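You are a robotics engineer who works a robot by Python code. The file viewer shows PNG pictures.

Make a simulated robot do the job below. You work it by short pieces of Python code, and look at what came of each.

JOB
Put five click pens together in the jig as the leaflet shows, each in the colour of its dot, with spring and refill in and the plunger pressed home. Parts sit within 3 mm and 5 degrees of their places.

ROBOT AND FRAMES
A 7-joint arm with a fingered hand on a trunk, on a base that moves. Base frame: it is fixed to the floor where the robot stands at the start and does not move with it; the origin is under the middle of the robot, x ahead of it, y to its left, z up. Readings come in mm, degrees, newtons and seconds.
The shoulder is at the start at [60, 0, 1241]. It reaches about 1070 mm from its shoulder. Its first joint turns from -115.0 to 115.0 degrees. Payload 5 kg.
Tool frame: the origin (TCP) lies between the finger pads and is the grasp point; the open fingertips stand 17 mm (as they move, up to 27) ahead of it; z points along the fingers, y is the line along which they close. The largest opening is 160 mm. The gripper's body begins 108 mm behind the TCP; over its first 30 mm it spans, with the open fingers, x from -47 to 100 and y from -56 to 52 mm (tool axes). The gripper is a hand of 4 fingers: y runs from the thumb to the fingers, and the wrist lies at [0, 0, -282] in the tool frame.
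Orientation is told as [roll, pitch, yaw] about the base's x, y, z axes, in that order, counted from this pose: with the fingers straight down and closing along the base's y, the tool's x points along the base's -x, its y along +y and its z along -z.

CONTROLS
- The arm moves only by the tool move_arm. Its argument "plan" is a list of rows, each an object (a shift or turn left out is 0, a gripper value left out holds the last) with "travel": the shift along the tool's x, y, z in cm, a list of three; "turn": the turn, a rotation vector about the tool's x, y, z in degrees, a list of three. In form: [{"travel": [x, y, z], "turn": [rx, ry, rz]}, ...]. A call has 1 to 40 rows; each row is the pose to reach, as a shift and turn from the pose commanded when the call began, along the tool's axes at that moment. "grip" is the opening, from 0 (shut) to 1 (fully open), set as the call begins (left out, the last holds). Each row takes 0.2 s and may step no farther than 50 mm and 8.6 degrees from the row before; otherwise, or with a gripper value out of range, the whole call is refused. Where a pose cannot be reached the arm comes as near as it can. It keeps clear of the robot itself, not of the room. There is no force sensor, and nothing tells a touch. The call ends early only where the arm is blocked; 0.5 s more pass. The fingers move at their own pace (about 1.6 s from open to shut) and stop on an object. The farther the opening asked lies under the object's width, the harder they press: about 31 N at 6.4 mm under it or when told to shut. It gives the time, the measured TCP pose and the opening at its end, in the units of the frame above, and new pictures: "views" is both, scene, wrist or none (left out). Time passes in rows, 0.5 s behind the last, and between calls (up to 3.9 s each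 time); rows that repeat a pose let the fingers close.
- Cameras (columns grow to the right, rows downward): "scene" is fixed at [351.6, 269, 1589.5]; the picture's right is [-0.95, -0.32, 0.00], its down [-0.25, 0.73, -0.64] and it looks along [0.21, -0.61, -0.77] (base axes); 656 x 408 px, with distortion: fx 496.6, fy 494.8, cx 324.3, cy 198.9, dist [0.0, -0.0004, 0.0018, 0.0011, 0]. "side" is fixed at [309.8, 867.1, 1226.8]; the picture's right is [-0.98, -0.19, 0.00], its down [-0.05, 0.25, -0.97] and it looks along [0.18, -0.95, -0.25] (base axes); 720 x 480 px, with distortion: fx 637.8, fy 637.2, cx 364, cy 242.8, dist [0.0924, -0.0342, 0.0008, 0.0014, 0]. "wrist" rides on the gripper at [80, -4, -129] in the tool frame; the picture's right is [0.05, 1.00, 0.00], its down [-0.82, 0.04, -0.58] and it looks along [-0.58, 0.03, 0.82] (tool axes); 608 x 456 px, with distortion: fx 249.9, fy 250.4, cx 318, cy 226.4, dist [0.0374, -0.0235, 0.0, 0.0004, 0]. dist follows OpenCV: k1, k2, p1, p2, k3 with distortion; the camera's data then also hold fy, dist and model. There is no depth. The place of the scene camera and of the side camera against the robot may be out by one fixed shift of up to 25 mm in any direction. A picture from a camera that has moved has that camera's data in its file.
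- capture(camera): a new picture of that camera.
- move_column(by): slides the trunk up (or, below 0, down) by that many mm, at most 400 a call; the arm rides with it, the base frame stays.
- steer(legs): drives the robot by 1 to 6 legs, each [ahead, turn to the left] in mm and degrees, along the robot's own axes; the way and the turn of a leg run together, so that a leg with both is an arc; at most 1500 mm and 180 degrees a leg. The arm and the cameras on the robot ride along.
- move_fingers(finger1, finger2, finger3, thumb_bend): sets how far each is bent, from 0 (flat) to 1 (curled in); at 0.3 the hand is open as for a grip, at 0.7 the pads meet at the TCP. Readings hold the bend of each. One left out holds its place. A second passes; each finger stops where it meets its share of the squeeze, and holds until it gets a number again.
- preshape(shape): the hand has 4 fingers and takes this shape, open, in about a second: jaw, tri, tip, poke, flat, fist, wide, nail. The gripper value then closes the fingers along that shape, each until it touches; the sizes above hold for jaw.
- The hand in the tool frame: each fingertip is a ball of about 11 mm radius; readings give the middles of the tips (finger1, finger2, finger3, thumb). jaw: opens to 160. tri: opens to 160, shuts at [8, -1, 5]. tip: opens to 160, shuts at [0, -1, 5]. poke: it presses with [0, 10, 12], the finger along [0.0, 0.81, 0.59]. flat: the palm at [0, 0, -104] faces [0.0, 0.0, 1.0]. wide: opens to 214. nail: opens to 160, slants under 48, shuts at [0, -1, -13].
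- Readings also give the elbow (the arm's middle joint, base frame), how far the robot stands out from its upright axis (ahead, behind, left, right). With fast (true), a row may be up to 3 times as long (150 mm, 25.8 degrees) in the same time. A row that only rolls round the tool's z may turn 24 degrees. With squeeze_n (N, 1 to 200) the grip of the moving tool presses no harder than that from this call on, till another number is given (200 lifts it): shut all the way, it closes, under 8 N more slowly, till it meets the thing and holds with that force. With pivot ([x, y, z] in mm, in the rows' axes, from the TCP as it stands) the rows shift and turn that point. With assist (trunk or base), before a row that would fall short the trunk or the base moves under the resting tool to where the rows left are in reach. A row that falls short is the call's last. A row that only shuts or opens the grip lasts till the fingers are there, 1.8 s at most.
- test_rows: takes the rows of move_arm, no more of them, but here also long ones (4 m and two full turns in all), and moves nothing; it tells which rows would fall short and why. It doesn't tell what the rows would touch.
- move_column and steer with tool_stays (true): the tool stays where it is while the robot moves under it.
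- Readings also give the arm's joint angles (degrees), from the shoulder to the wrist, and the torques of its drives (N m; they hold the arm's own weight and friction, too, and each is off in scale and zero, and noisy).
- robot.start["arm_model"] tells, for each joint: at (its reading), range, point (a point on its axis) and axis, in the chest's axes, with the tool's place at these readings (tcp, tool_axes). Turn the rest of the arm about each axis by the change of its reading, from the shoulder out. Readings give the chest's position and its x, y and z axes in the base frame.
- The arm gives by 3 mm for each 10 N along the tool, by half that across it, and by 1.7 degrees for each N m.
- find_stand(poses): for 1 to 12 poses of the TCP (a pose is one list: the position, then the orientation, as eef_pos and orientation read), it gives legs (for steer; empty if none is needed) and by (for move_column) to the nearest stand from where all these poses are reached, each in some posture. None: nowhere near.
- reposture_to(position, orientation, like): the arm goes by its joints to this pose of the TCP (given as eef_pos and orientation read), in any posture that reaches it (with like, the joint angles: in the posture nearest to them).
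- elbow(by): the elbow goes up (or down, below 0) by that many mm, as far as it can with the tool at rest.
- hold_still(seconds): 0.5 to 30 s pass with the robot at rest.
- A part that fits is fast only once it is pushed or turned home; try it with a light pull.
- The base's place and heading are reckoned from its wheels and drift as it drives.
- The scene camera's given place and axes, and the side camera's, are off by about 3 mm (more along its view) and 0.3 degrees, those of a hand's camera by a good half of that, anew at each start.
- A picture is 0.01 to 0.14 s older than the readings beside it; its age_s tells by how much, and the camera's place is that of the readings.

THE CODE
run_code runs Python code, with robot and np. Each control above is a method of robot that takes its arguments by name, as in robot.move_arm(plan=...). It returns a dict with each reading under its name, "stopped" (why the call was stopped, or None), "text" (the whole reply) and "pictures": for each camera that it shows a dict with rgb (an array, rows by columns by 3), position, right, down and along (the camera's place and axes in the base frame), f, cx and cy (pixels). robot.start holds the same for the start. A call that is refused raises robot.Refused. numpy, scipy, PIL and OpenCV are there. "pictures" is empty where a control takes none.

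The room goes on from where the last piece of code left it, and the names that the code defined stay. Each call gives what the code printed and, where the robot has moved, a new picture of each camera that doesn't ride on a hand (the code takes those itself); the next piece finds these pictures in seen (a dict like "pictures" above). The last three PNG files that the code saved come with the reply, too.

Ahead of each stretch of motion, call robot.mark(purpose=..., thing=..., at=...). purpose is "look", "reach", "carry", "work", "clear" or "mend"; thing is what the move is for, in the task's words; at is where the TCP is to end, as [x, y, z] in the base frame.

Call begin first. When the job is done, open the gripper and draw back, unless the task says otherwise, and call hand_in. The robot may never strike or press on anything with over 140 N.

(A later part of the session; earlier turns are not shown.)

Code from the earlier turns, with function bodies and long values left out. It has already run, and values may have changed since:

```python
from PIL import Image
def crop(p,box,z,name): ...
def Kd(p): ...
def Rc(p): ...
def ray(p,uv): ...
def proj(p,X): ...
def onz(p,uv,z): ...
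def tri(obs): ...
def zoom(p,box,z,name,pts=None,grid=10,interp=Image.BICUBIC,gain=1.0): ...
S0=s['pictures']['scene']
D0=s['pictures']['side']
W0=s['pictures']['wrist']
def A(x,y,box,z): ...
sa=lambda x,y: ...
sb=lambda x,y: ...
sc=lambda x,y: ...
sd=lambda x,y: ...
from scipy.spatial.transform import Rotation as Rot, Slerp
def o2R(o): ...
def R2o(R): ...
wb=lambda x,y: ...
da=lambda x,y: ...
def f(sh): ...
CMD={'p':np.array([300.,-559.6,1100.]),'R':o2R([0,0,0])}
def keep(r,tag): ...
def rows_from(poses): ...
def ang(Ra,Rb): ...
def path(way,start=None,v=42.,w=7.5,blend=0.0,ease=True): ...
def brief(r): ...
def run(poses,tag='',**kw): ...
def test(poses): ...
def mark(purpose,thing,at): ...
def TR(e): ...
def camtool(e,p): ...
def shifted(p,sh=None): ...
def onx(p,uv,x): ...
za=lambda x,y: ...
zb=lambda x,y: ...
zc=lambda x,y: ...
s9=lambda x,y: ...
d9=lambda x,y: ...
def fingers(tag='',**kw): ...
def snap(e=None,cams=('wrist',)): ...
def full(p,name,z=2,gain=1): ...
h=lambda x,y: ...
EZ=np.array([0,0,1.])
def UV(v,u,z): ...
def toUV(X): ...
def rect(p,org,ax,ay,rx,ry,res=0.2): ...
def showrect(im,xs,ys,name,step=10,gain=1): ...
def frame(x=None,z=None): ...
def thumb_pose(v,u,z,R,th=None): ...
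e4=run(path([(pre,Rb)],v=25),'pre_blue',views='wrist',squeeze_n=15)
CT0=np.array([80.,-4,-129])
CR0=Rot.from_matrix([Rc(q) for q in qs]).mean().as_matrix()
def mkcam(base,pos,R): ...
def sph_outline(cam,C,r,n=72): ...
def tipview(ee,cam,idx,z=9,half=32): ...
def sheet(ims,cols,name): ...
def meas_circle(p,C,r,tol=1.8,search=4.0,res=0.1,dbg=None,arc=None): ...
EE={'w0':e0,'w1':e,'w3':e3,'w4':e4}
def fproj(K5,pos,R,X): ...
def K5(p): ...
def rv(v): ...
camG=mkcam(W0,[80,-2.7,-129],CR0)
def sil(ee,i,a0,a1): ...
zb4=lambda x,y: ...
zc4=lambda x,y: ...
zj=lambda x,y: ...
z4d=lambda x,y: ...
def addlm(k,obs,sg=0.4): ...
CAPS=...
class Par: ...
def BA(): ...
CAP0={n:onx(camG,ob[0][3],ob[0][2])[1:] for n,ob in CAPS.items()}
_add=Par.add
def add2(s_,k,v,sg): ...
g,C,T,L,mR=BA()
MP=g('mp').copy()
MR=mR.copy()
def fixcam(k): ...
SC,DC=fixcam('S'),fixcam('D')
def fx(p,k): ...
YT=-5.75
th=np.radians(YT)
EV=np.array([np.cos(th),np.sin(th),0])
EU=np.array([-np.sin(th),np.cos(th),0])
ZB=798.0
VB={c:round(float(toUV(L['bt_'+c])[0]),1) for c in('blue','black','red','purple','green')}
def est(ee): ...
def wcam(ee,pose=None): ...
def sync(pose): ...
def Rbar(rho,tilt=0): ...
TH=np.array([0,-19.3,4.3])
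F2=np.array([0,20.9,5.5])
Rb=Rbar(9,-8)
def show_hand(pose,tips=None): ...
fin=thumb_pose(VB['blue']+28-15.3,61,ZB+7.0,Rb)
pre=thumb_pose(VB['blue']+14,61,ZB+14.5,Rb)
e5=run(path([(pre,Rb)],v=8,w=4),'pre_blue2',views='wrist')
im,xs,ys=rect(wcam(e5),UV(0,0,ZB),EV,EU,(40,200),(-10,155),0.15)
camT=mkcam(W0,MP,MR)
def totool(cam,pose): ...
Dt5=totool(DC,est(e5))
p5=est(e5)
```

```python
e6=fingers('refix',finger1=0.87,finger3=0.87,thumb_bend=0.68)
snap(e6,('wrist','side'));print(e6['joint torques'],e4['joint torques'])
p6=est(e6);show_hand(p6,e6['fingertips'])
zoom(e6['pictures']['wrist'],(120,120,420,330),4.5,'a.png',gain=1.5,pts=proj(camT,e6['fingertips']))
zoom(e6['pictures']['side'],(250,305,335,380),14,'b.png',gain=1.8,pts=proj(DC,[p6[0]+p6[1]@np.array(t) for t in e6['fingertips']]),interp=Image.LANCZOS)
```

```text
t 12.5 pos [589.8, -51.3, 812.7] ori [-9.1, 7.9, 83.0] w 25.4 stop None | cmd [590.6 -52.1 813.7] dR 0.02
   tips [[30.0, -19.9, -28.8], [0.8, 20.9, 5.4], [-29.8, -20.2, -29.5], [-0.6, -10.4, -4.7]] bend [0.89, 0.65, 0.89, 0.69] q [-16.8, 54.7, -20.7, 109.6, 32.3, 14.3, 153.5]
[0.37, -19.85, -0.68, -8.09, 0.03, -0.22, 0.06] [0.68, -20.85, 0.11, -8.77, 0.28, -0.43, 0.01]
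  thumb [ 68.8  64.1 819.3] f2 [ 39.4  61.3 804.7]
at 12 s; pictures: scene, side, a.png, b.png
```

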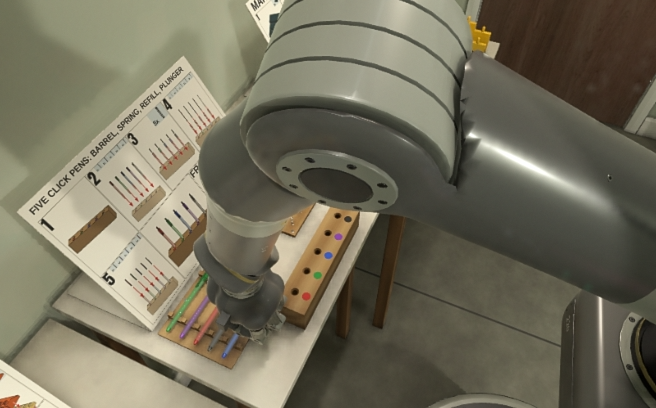

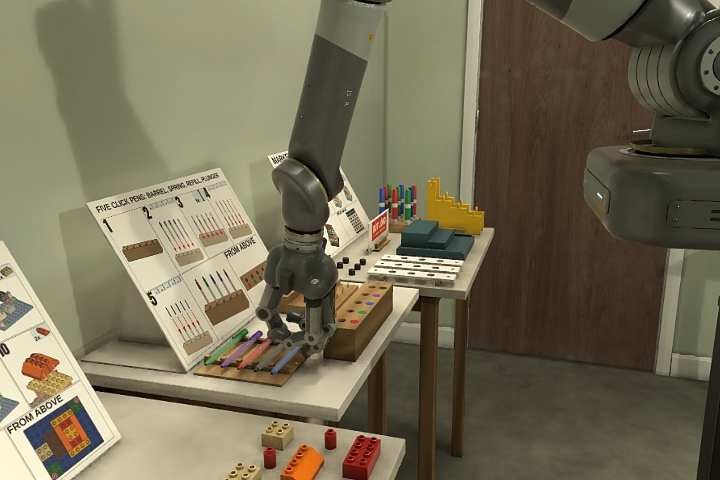

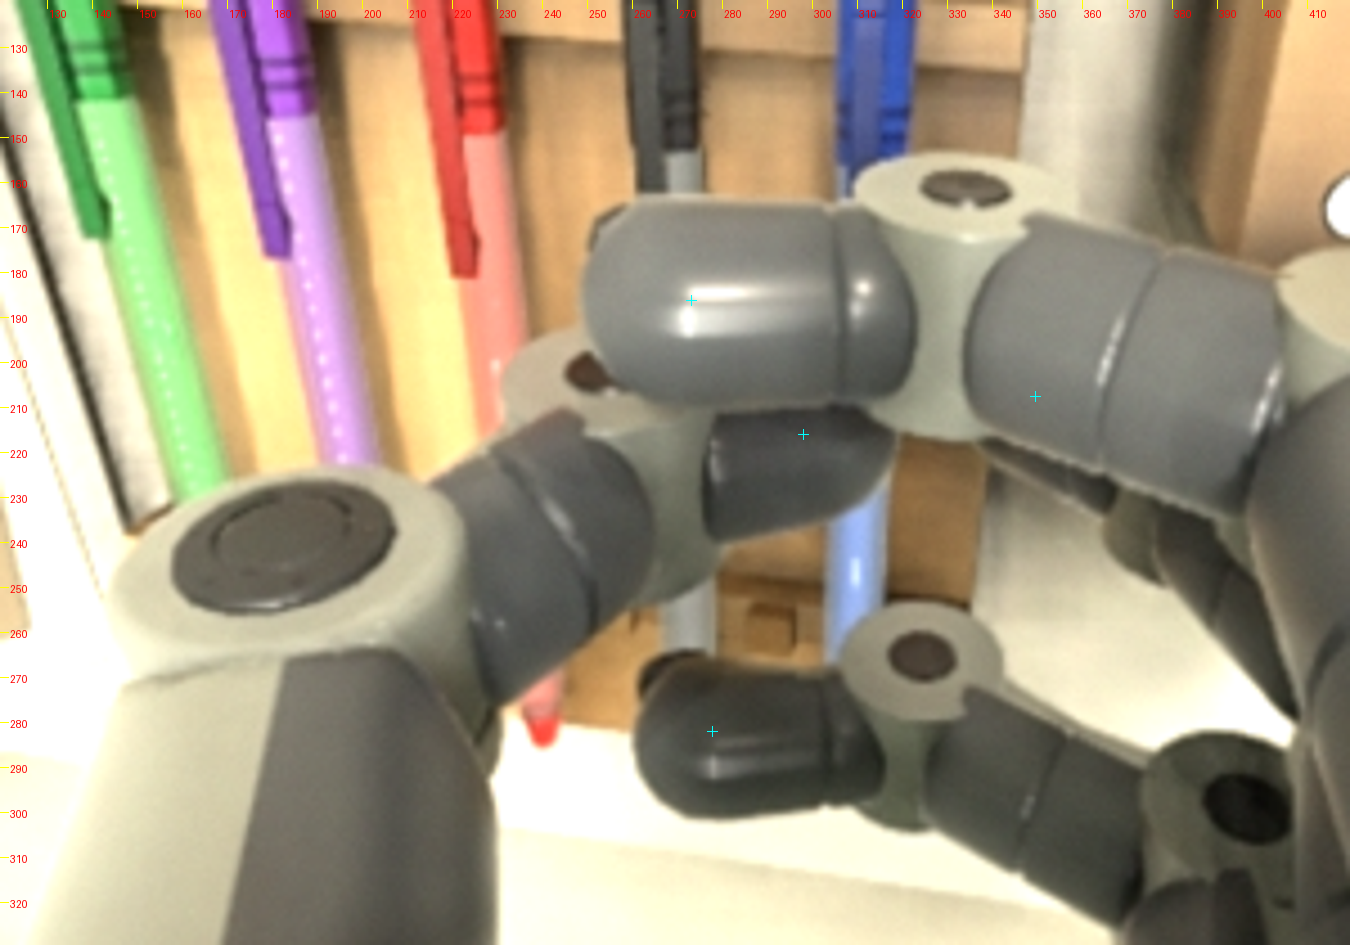

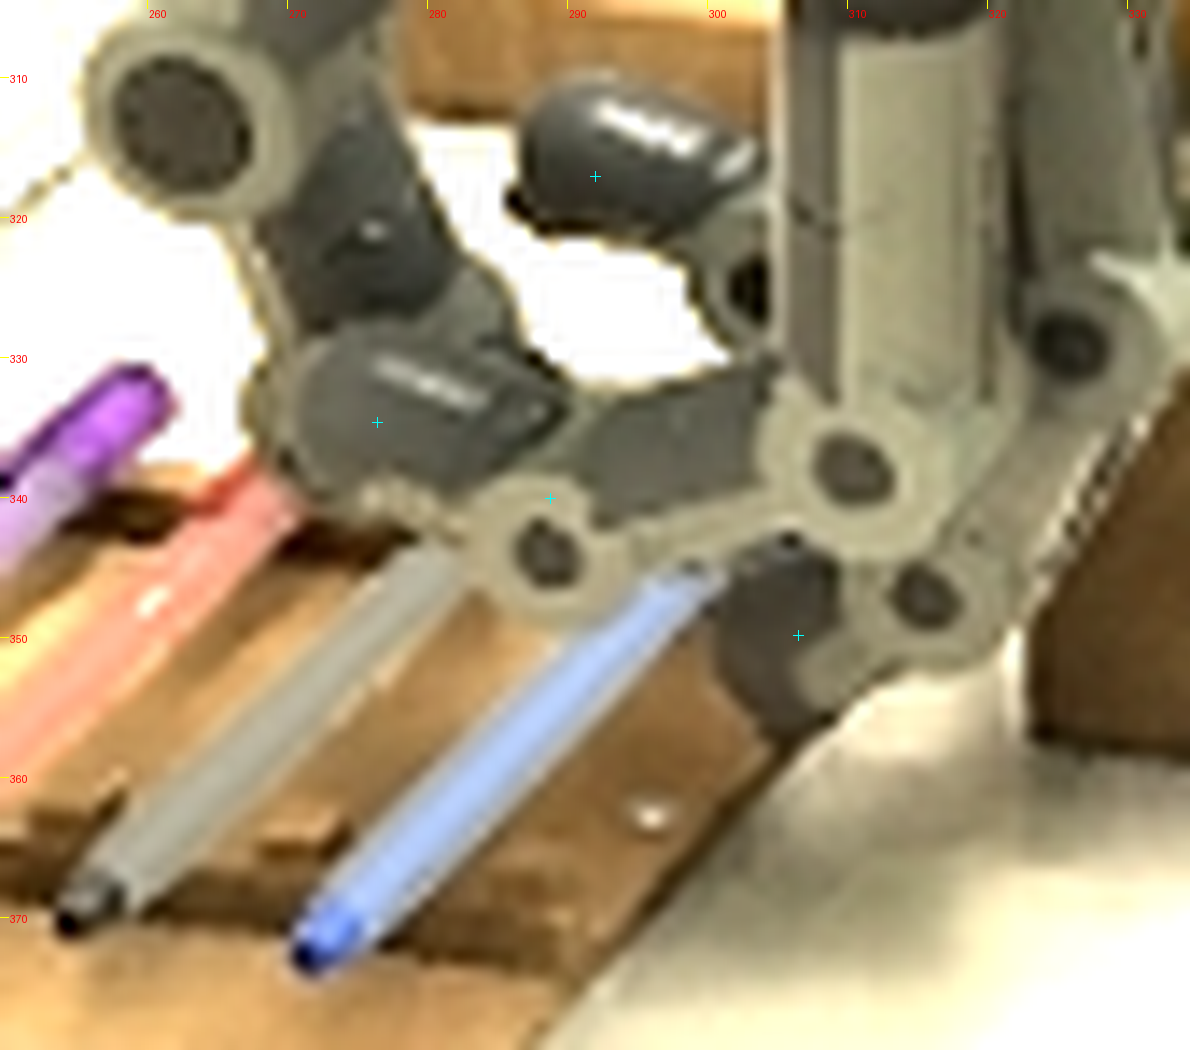

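```python
for k in range(3):
    r=robot.hold_still(seconds=0.6);e7=keep(r,'settle');brief(r)
snap(e7,('wrist','side'))
p7=est(e7);show_hand(p7,e7['fingertips'])
zoom(e7['pictures']['wrist'],(120,120,420,330),4.5,'a.png',gain=1.5,pts=proj(camT,e7['fingertips']))
zoom(e7['pictures']['side'],(250,305,335,380),14,'b.png',gain=1.8,pts=proj(DC,[p7[0]+p7[1]@np.array(t) for t in e7['fingertips']]),interp=Image.LANCZOS)
```

```text
t 13.1 pos [589.7, -51.3, 812.7] ori [-9.1, 7.9, 83.0] w 25.1 stop None | cmd [590.6 -52.1 813.7] dR 0.02
   tips [[30.3, -19.4, -23.8], [0.8, 20.9, 5.4], [-30.0, -18.7, -24.4], [-0.1, -12.5, -0.5]] bend [0.87, 0.65, 0.87, 0.68] q [-16.8, 54.7, -20.7, 109.6, 32.3, 14.3, 153.5]
t 13.7 pos [589.8, -51.3, 812.7] ori [-9.1, 7.9, 83.0] w 26.8 stop None | cmd [590.6 -52.1 813.7] dR 0.02
   tips [[30.3, -19.4, -23.8], [0.8, 20.9, 5.4], [-30.0, -18.7, -24.4], [0.4, -17.2, 3.8]] bend [0.87, 0.65, 0.87, 0.68] q [-16.8, 54.7, -20.7, 109.6, 32.3, 14.3, 153.5]
t 14.3 pos [589.8, -51.3, 812.7] ori [-9.1, 7.9, 83.0] w 26.9 stop None | cmd [590.6 -52.1 813.7] dR 0.02
   tips [[30.3, -19.4, -23.8], [0.8, 20.9, 5.4], [-30.0, -18.7, -24.4], [0.4, -17.2, 3.8]] bend [0.87, 0.65, 0.87, 0.68] q [-16.8, 54.7, -20.7, 109.6, 32.3, 14.3, 153.5]
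  thumb [ 76.8  61.9 812.2] f2 [ 39.4  61.3 804.7]
at 14 s; pictures: scene, side, a.png, b.png
```

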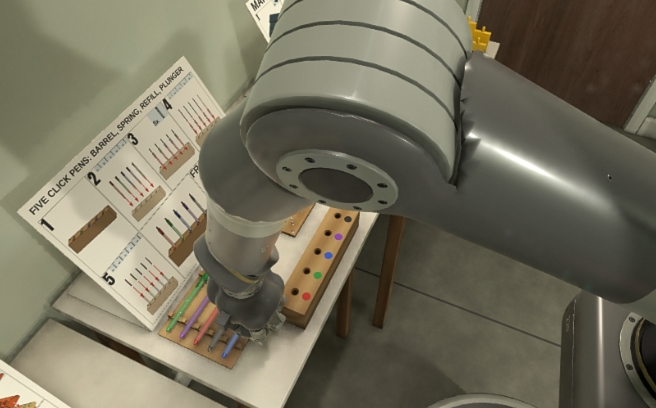

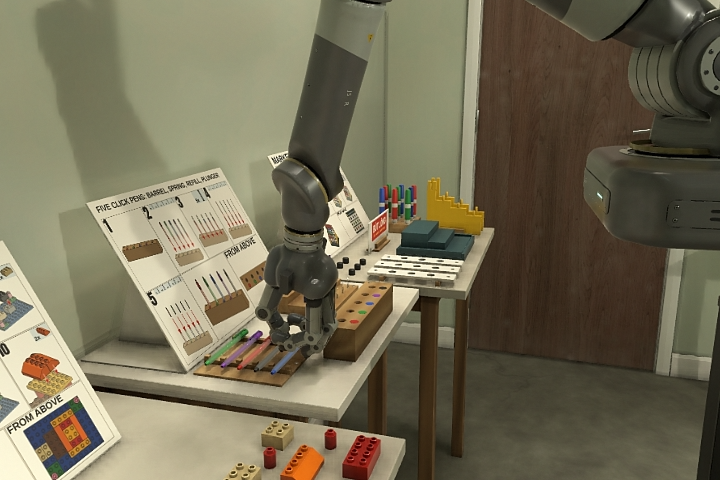

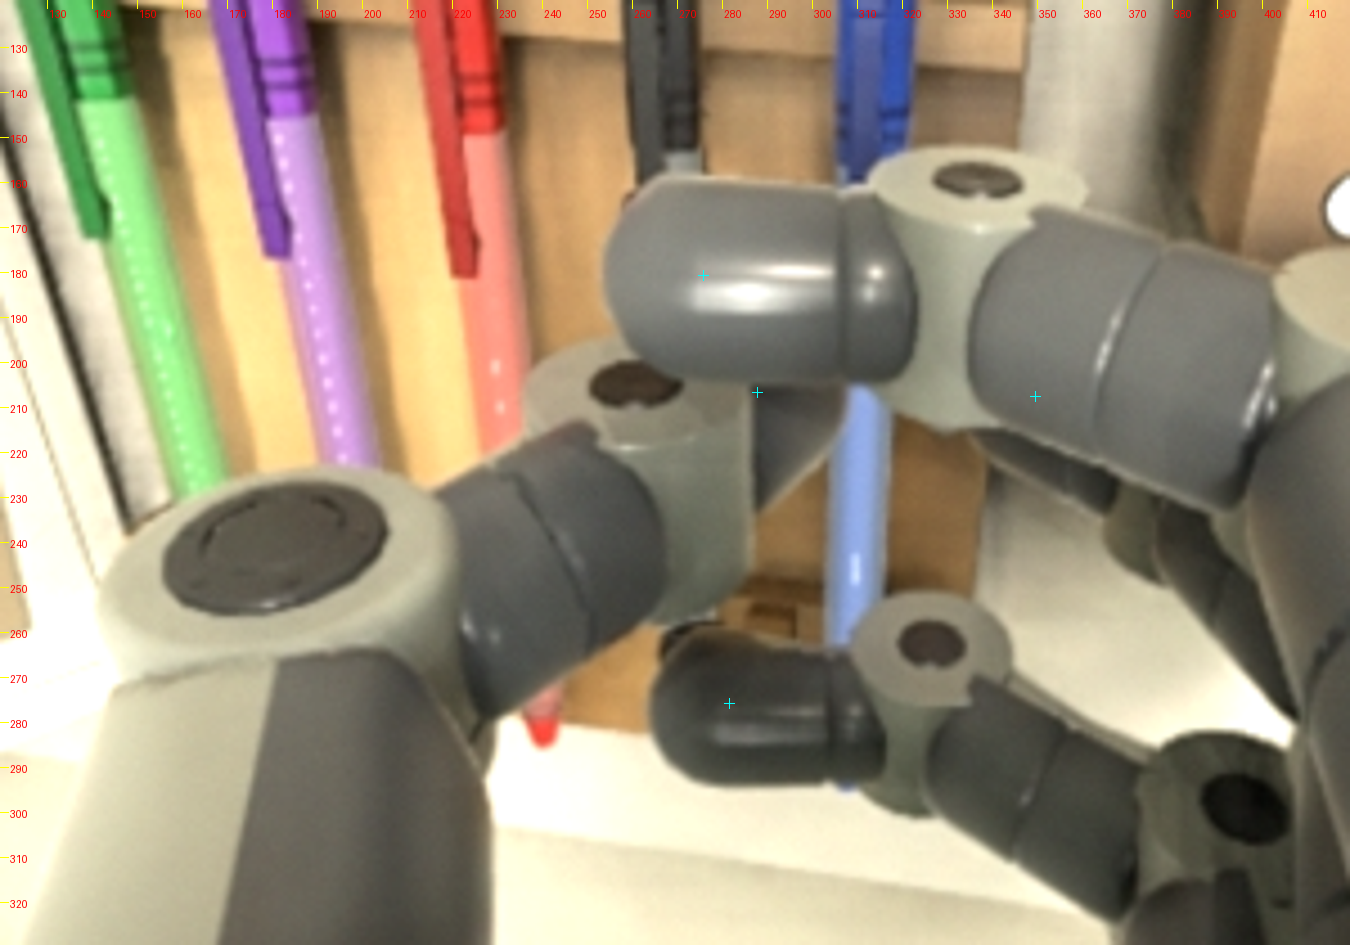

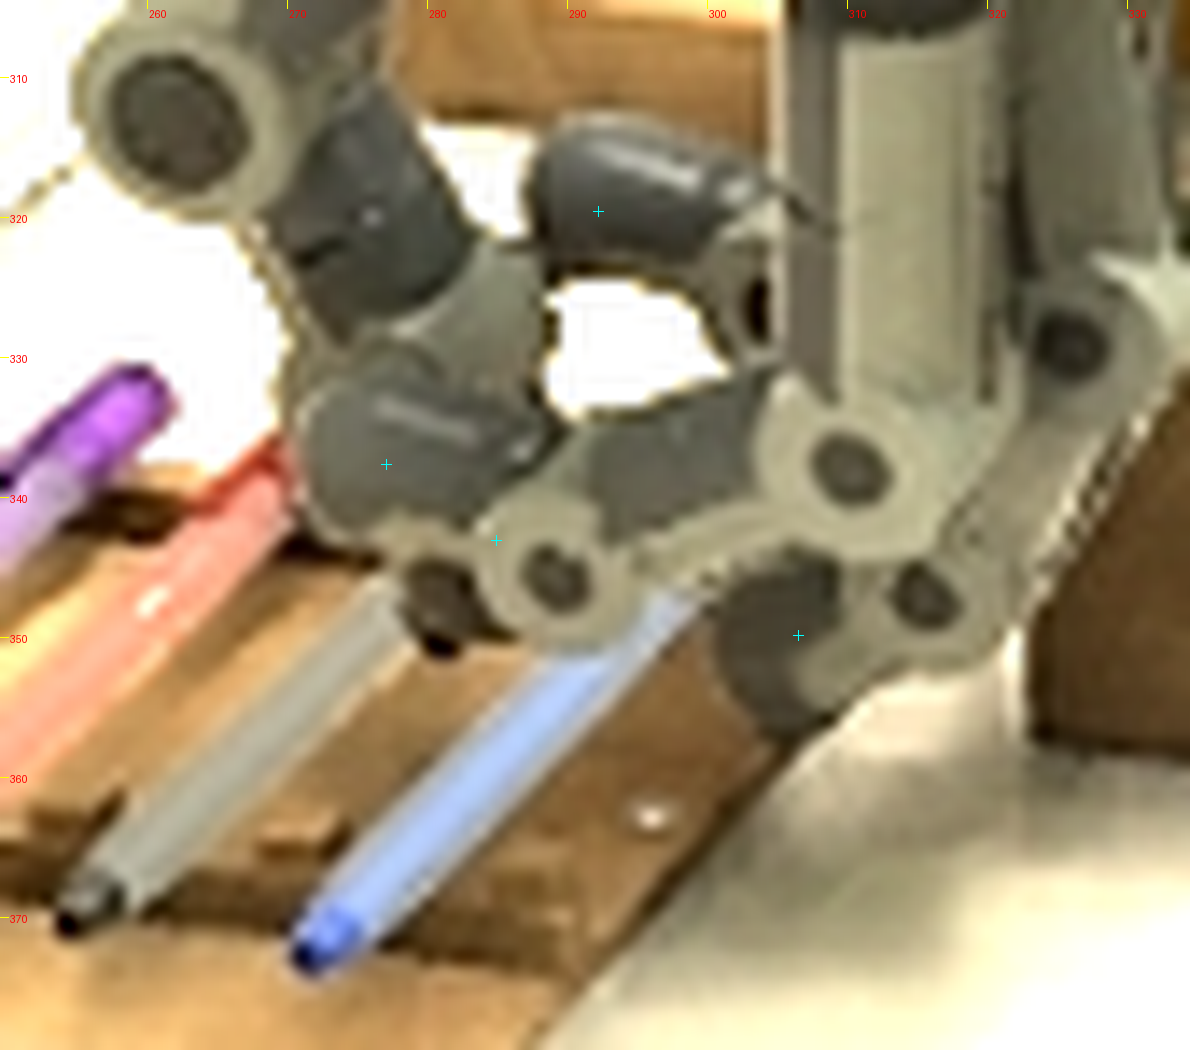

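```python
TH=np.array([0,-17.1,4.0])
pm=(np.mean([est(e5)[0],est(e6)[0],est(e7)[0]],0),est(e7)[1]);sync(pm);show_hand(pm)
def descend_rows(c,R,u=61,push=0.0):
    v=VB[c];return [(thumb_pose(v+a,u,ZB+hh,R),R) for a,hh in((13.8,11.8),(13.5,9.6),(12.9,8.0),(12.3-push,6.9))]
e8=run(descend_rows('blue',Rb),'down_blue',views='wrist');show_hand(est(e8),e8['fingertips']);print(e8['joint torques'])
im,xs,ys=rect(wcam(e8),UV(0,0,ZB),EV,EU,(40,200),(-10,155),0.15);showrect(im,xs,ys,'a.png')
snap(e8,('side',));zoom(e8['pictures']['side'],(250,305,335,380),14,'b.png',gain=1.8,interp=Image.LANCZOS)
```

```text
thumb [ 76.7  62.3 812. ] f2 [ 39.4  62.1 804.6]
t 15.6 pos [593.1, -52.6, 808.5] ori [-8.8, 8.2, 83.2] w 27.0 stop None | cmd [591.1 -52.2 806.1] dR 0.45
   tips [[30.0, -19.5, -24.8], [0.8, 20.9, 5.4], [-30.0, -18.7, -24.4], [0.4, -17.2, 3.8]] bend [0.87, 0.65, 0.87, 0.68] q [-18.5, 55.9, -22.9, 108.6, 36.0, 16.1, 149.9]
  thumb [ 80.   60.5 807.3] f2 [ 42.6  59.7 800. ]
[1.18, -15.86, -1.77, -3.57, -0.03, 0.39, 0.15]
at 16 s; pictures: scene, side, a.png, b.png
```

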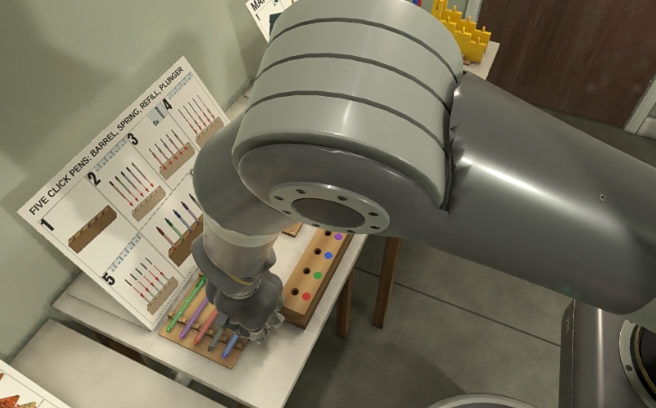

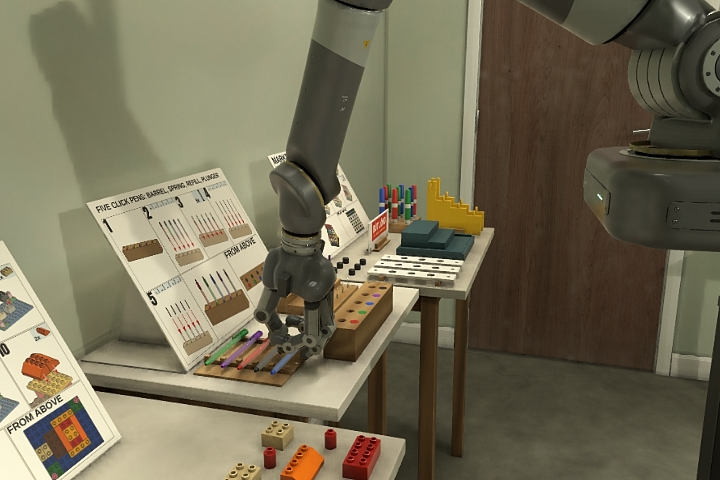

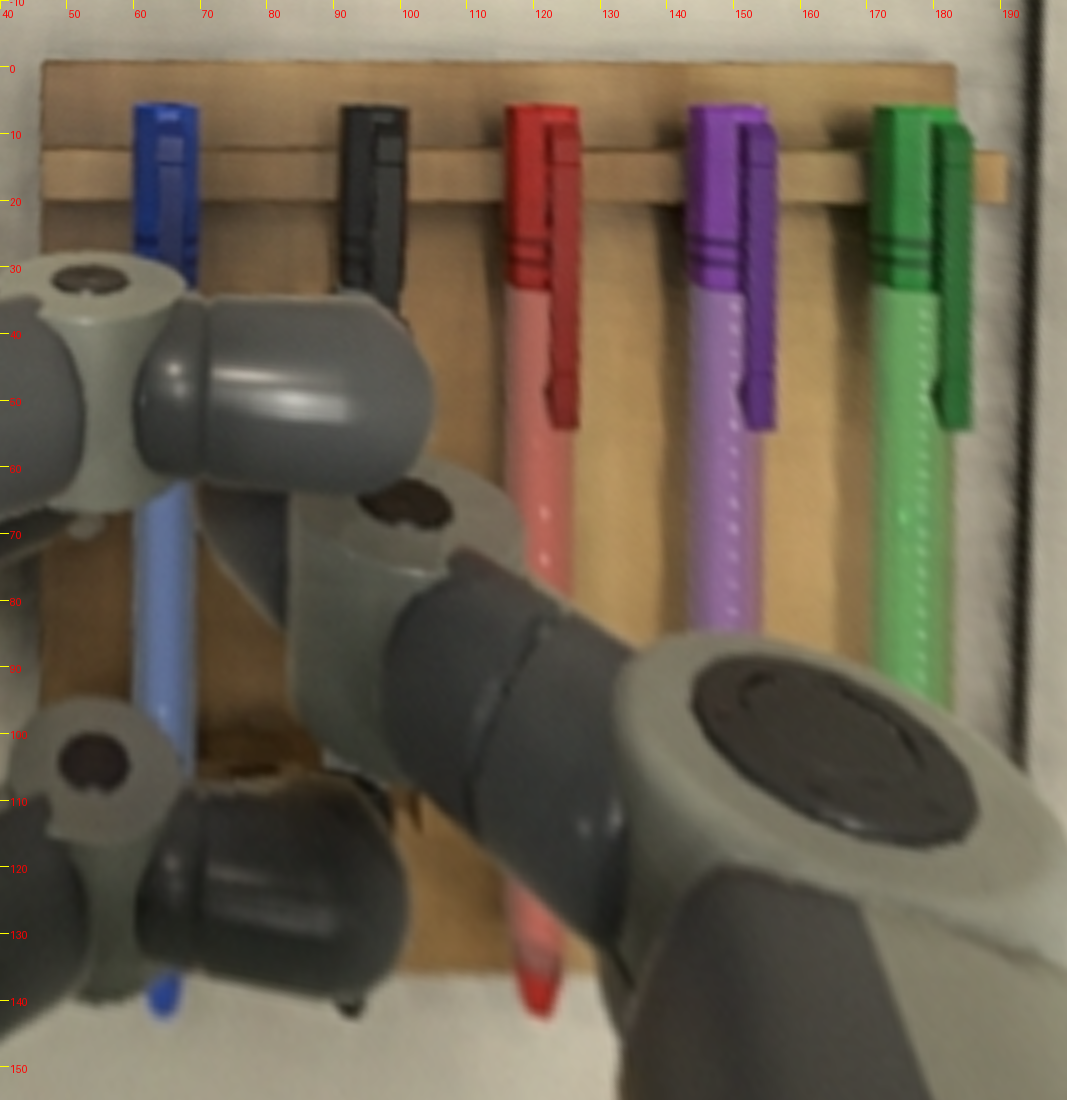

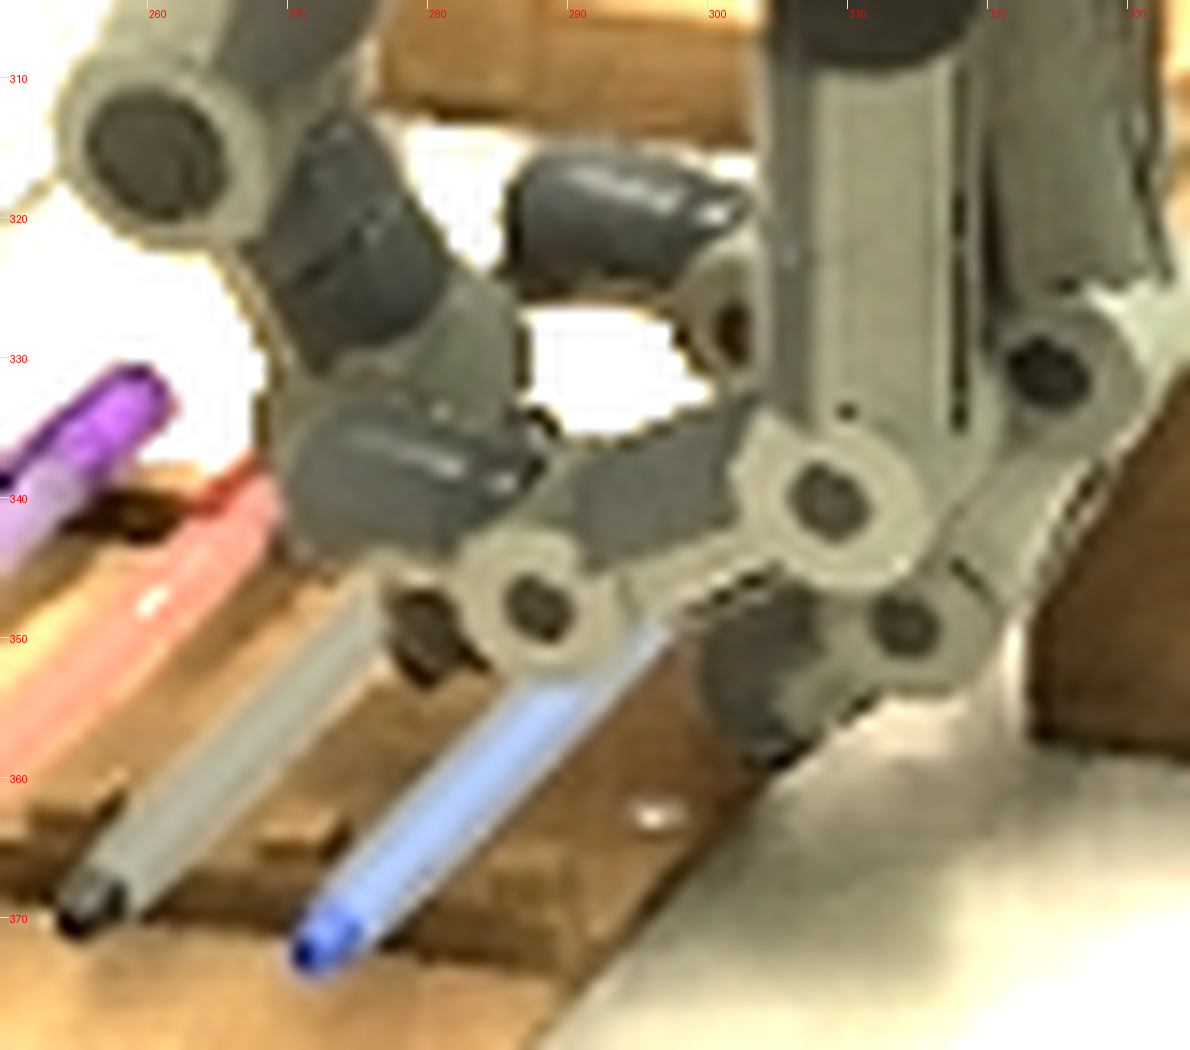

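```python
Rb=Rbar(13,-8)
tg=thumb_pose(80.3,61,ZB+8.7,Rb)
for x in(35,41.6):print('f1 pip',np.round(toUV(tg+Rb@np.array([x,39.5,-48.5])),1))
e9=run(path([(tg,Rb)],w=2.1),'relax',views='wrist');show_hand(est(e9),e9['fingertips']);print(e9['joint torques'])
e10=fingers('close_blue',finger2=0.73);show_hand(est(e10),e10['fingertips']);print(e10['joint torques'])
snap(e10,('wrist','side'))
im,xs,ys=rect(wcam(e10),UV(0,0,ZB),EV,EU,(30,200),(-10,155),0.15);showrect(im,xs,ys,'a.png')
zoom(e10['pictures']['side'],(250,305,335,380),14,'b.png',gain=1.8,interp=Image.LANCZOS)
```

```text
f1 pip [ 12.4  33.6 849.4]
f1 pip [ 12.2  27.1 850.3]
t 16.5 pos [593.6, -53.1, 810.3] ori [-12.5, 8.6, 82.8] w 26.5 stop None | cmd [594.  -52.5 806.7] dR 1.05
   tips [[29.6, -19.6, -23.9], [0.8, 20.9, 5.4], [-30.0, -18.7, -24.4], [0.4, -17.2, 3.8]] bend [0.87, 0.65, 0.87, 0.68] q [-16.7, 54.4, -19.8, 111.3, 39.5, 8.5, 149.4]
  thumb [ 80.3  60.  810.6] f2 [ 43.4  59.  801. ]
[1.2, -15.96, -0.01, -2.82, 0.18, 0.41, 0.04]
t 17.9 pos [594.0, -54.7, 810.3] ori [-12.7, 8.3, 82.6] w 27.5 stop None | cmd [594.  -52.5 806.7] dR 0.67
   tips [[29.8, -19.7, -25.1], [0.3, 4.2, 2.3], [-30.0, -18.7, -24.4], [0.4, -17.2, 3.8]] bend [0.88, 0.73, 0.87, 0.68] q [-15.9, 54.2, -19.1, 111.6, 39.8, 7.9, 149.3]
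  thumb [ 80.6  58.4 810.4] f2 [ 59.4  58.7 807.2]
[1.22, -15.53, -1.53, -3.38, 0.13, -0.3, 0.02]
at 18 s; pictures: scene, side, a.png, b.png
```

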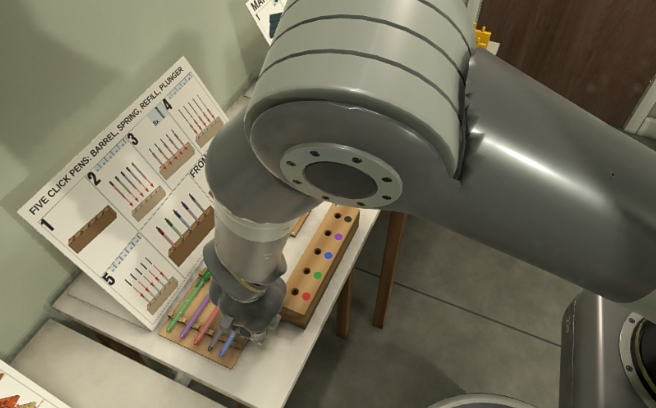

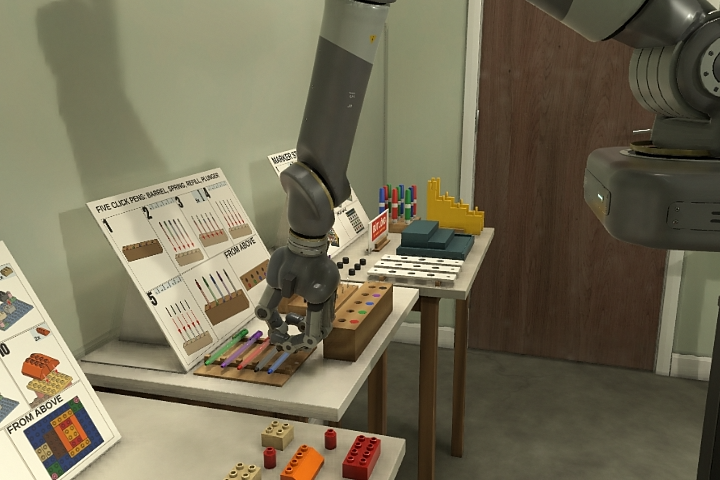

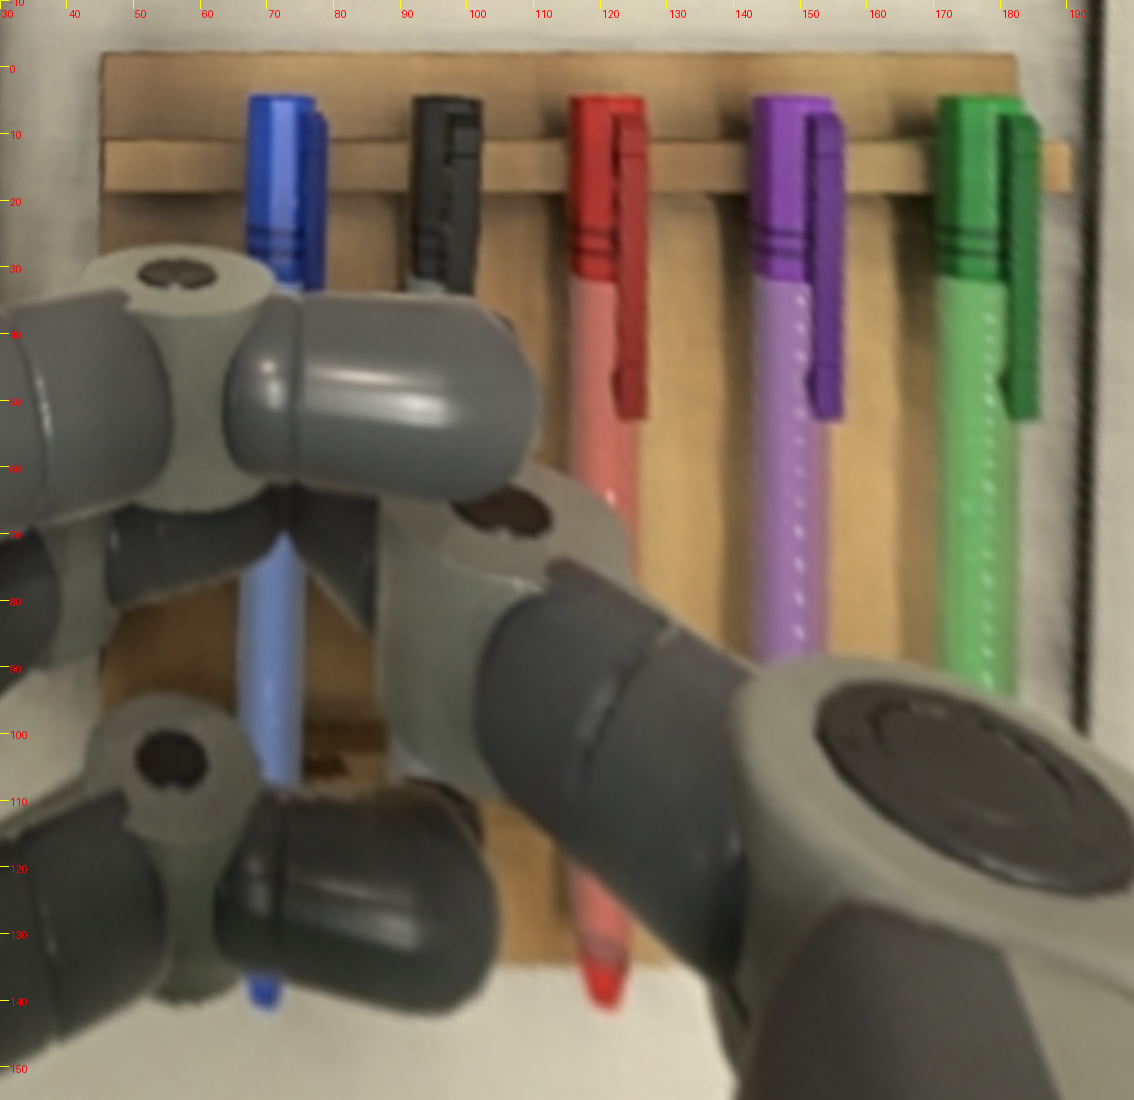

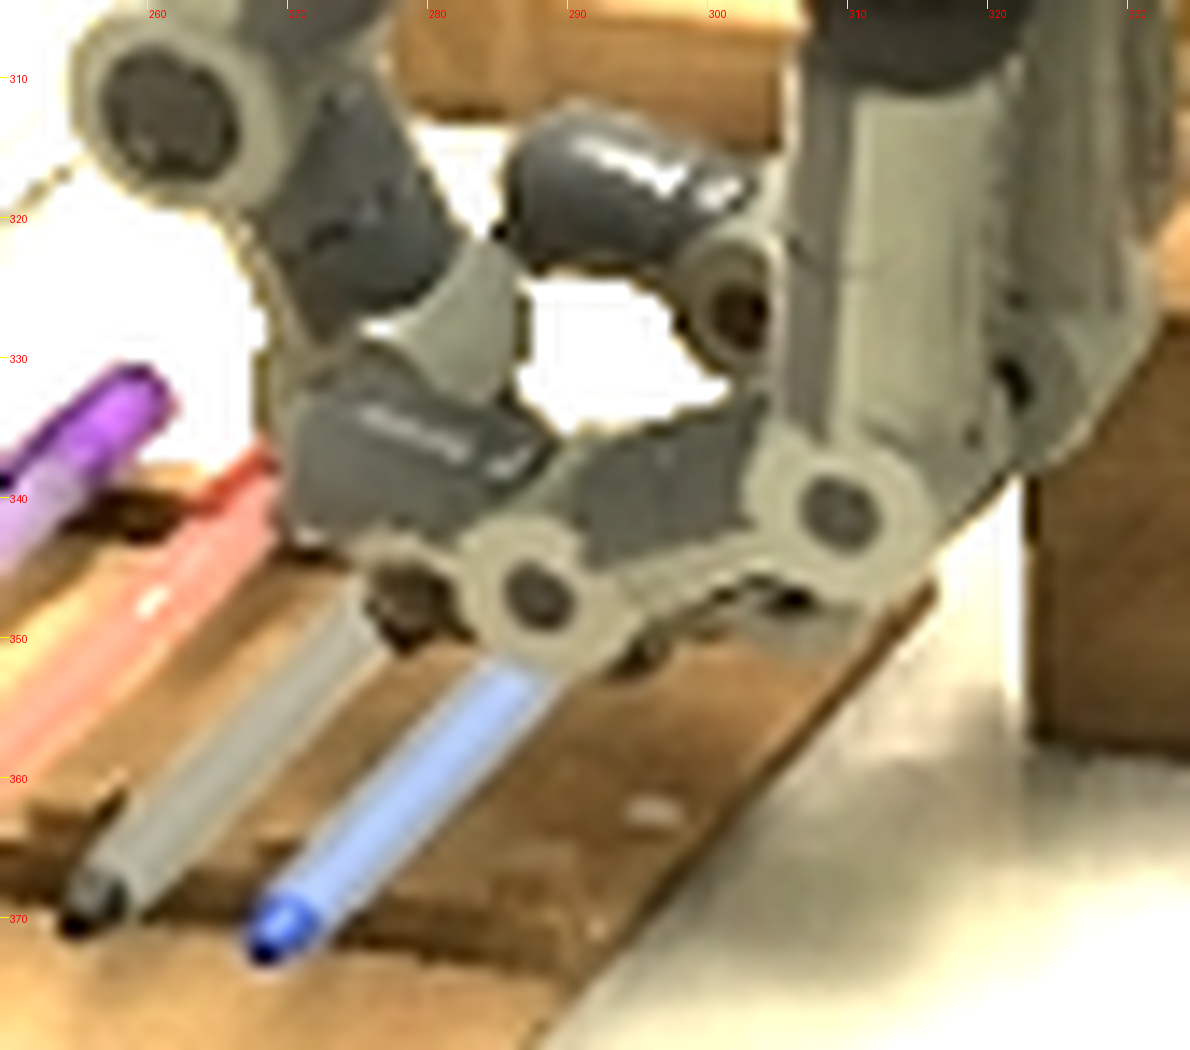

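```python
R6=Rbar(6,-8)
mark('mend','blue barrel',thumb_pose(78.5,67,ZB+5,R6))
e11=fingers('open',finger2=0.645);show_hand(est(e11),e11['fingertips'])
R11=Rbar(10.5,-8)
ps=[(thumb_pose(80.5,60,ZB+14.5,R11),R11),(thumb_pose(80.8,65,ZB+16,Rbar(8,-8)),Rbar(8,-8)),(thumb_pose(80.8,67,ZB+15.5,R6),R6)]
e12=run(ps,'lift',views='wrist');show_hand(est(e12),e12['fingertips']);print(e12['joint torques'])
im,xs,ys=rect(wcam(e12),UV(0,0,ZB),EV,EU,(30,200),(-10,155),0.15);showrect(im,xs,ys,'a.png')
snap(e12,('side',));zoom(e12['pictures']['side'],(250,305,335,380),14,'b.png',gain=1.8,interp=Image.LANCZOS)
```

```text
t 19.2 pos [594.6, -52.6, 810.7] ori [-12.8, 8.3, 82.5] w 28.3 stop None | cmd [594.  -52.5 806.7] dR 0.60
   tips [[29.7, -21.0, -26.3], [-0.9, 22.5, 6.7], [-30.0, -18.7, -24.4], [0.4, -17.2, 3.8]] bend [0.88, 0.64, 0.87, 0.68] q [-15.6, 54.1, -18.8, 111.7, 39.9, 7.6, 149.3]
  thumb [ 81.   60.6 810.9] f2 [ 42.9  61.3 799.2]
t 20.3 pos [592.8, -47.9, 816.5] ori [-6.1, 8.0, 83.4] w 27.9 stop None | cmd [595.2 -46.6 815.7] dR 0.06
   tips [[29.7, -21.0, -26.3], [-0.7, 21.9, 6.4], [-30.0, -18.7, -24.4], [0.4, -17.2, 3.8]] bend [0.88, 0.64, 0.87, 0.68] q [-21.2, 56.4, -26.2, 106.7, 33.8, 22.7, 149.8]
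  thumb [ 78.8  65.  814.3] f2 [ 40.2  65.7 807.5]
[-0.22, -20.72, -1.82, -8.38, 0.14, -0.16, 0.03]
at 20 s; pictures: scene, side, a.png, b.png
```

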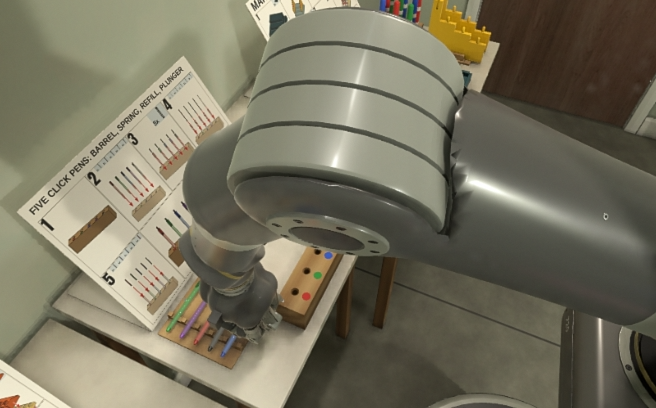

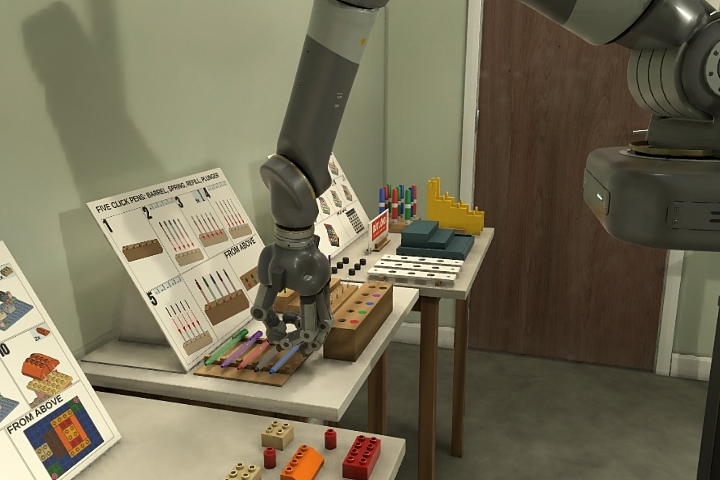

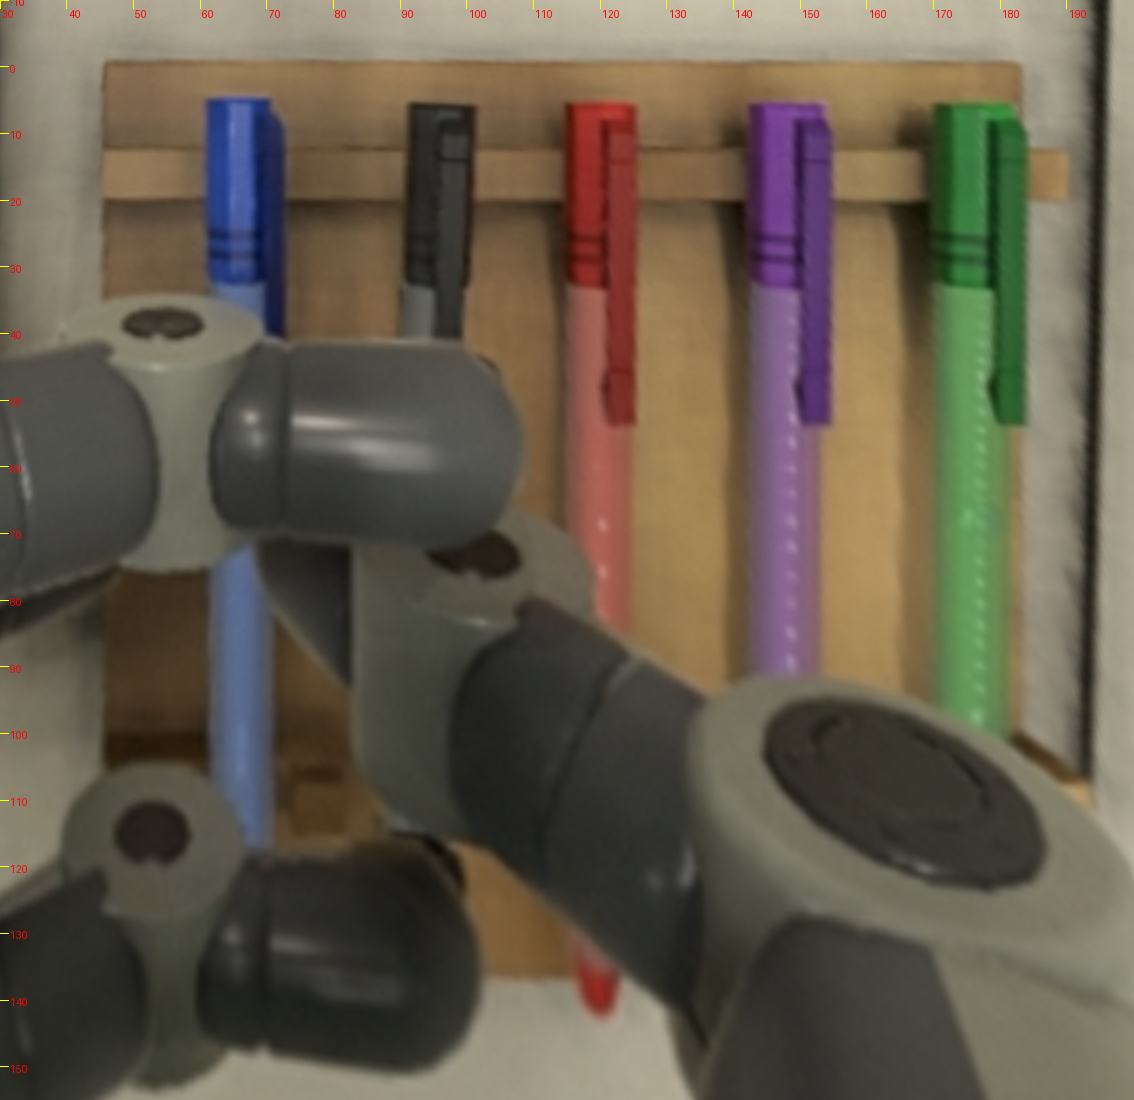

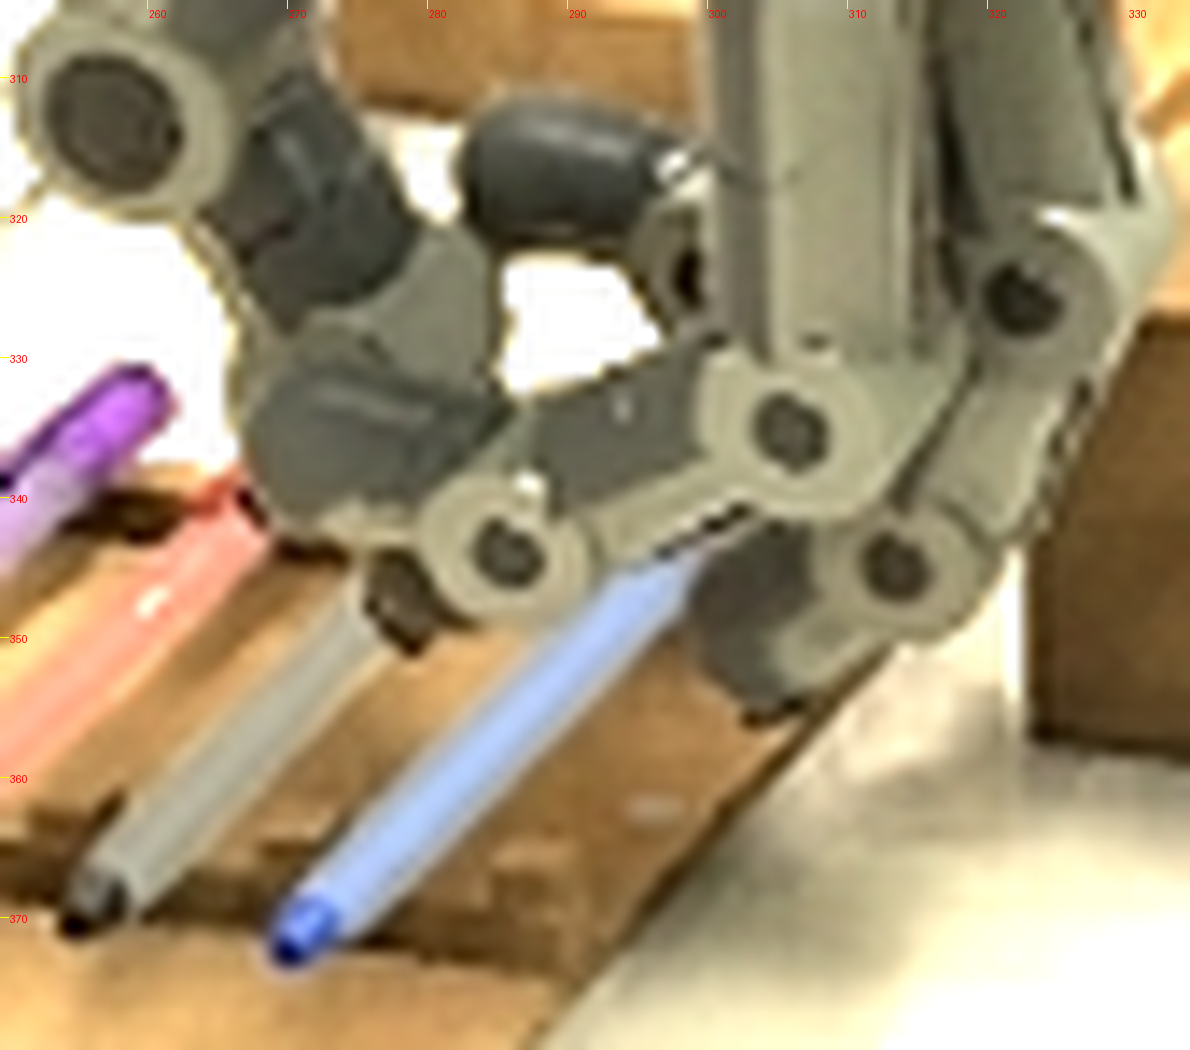

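```python
p=est(e12);sync((p[0]+0.7*EV,p[1]))
ps=[(thumb_pose(v,67,ZB+hh,R6),R6) for v,hh in((80.2,13.5),(80.2,11),(79.6,9),(79,7.4),(78.5,6.1))]
mark('reach','blue barrel',ps[-1][0])
e13=run(ps,'down',views='wrist');show_hand(est(e13),e13['fingertips']);print(e13['joint torques'])
im,xs,ys=rect(wcam(e13),UV(0,0,ZB),EV,EU,(30,200),(-10,155),0.15);showrect(im,xs,ys,'a.png')
snap(e13,('side',));zoom(e13['pictures']['side'],(250,305,335,380),14,'b.png',gain=1.8,interp=Image.LANCZOS)
```

```text
t 21.5 pos [593.8, -46.3, 805.3] ori [-6.1, 8.0, 83.5] w 27.9 stop None | cmd [592.9 -46.3 806.3] dR 0.11
   tips [[29.7, -21.0, -26.3], [-0.7, 21.9, 6.4], [-30.0, -18.7, -24.4], [0.4, -17.2, 3.8]] bend [0.88, 0.64, 0.87, 0.68] q [-20.9, 57.6, -25.5, 106.2, 34.6, 21.8, 149.8]
  thumb [ 79.2  67.3 804. ] f2 [ 40.6  68.  797.2]
[-0.04, -20.26, -2.3, -7.73, 0.05, -0.38, 0.03]
at 22 s; pictures: scene, side, a.png, b.png
```

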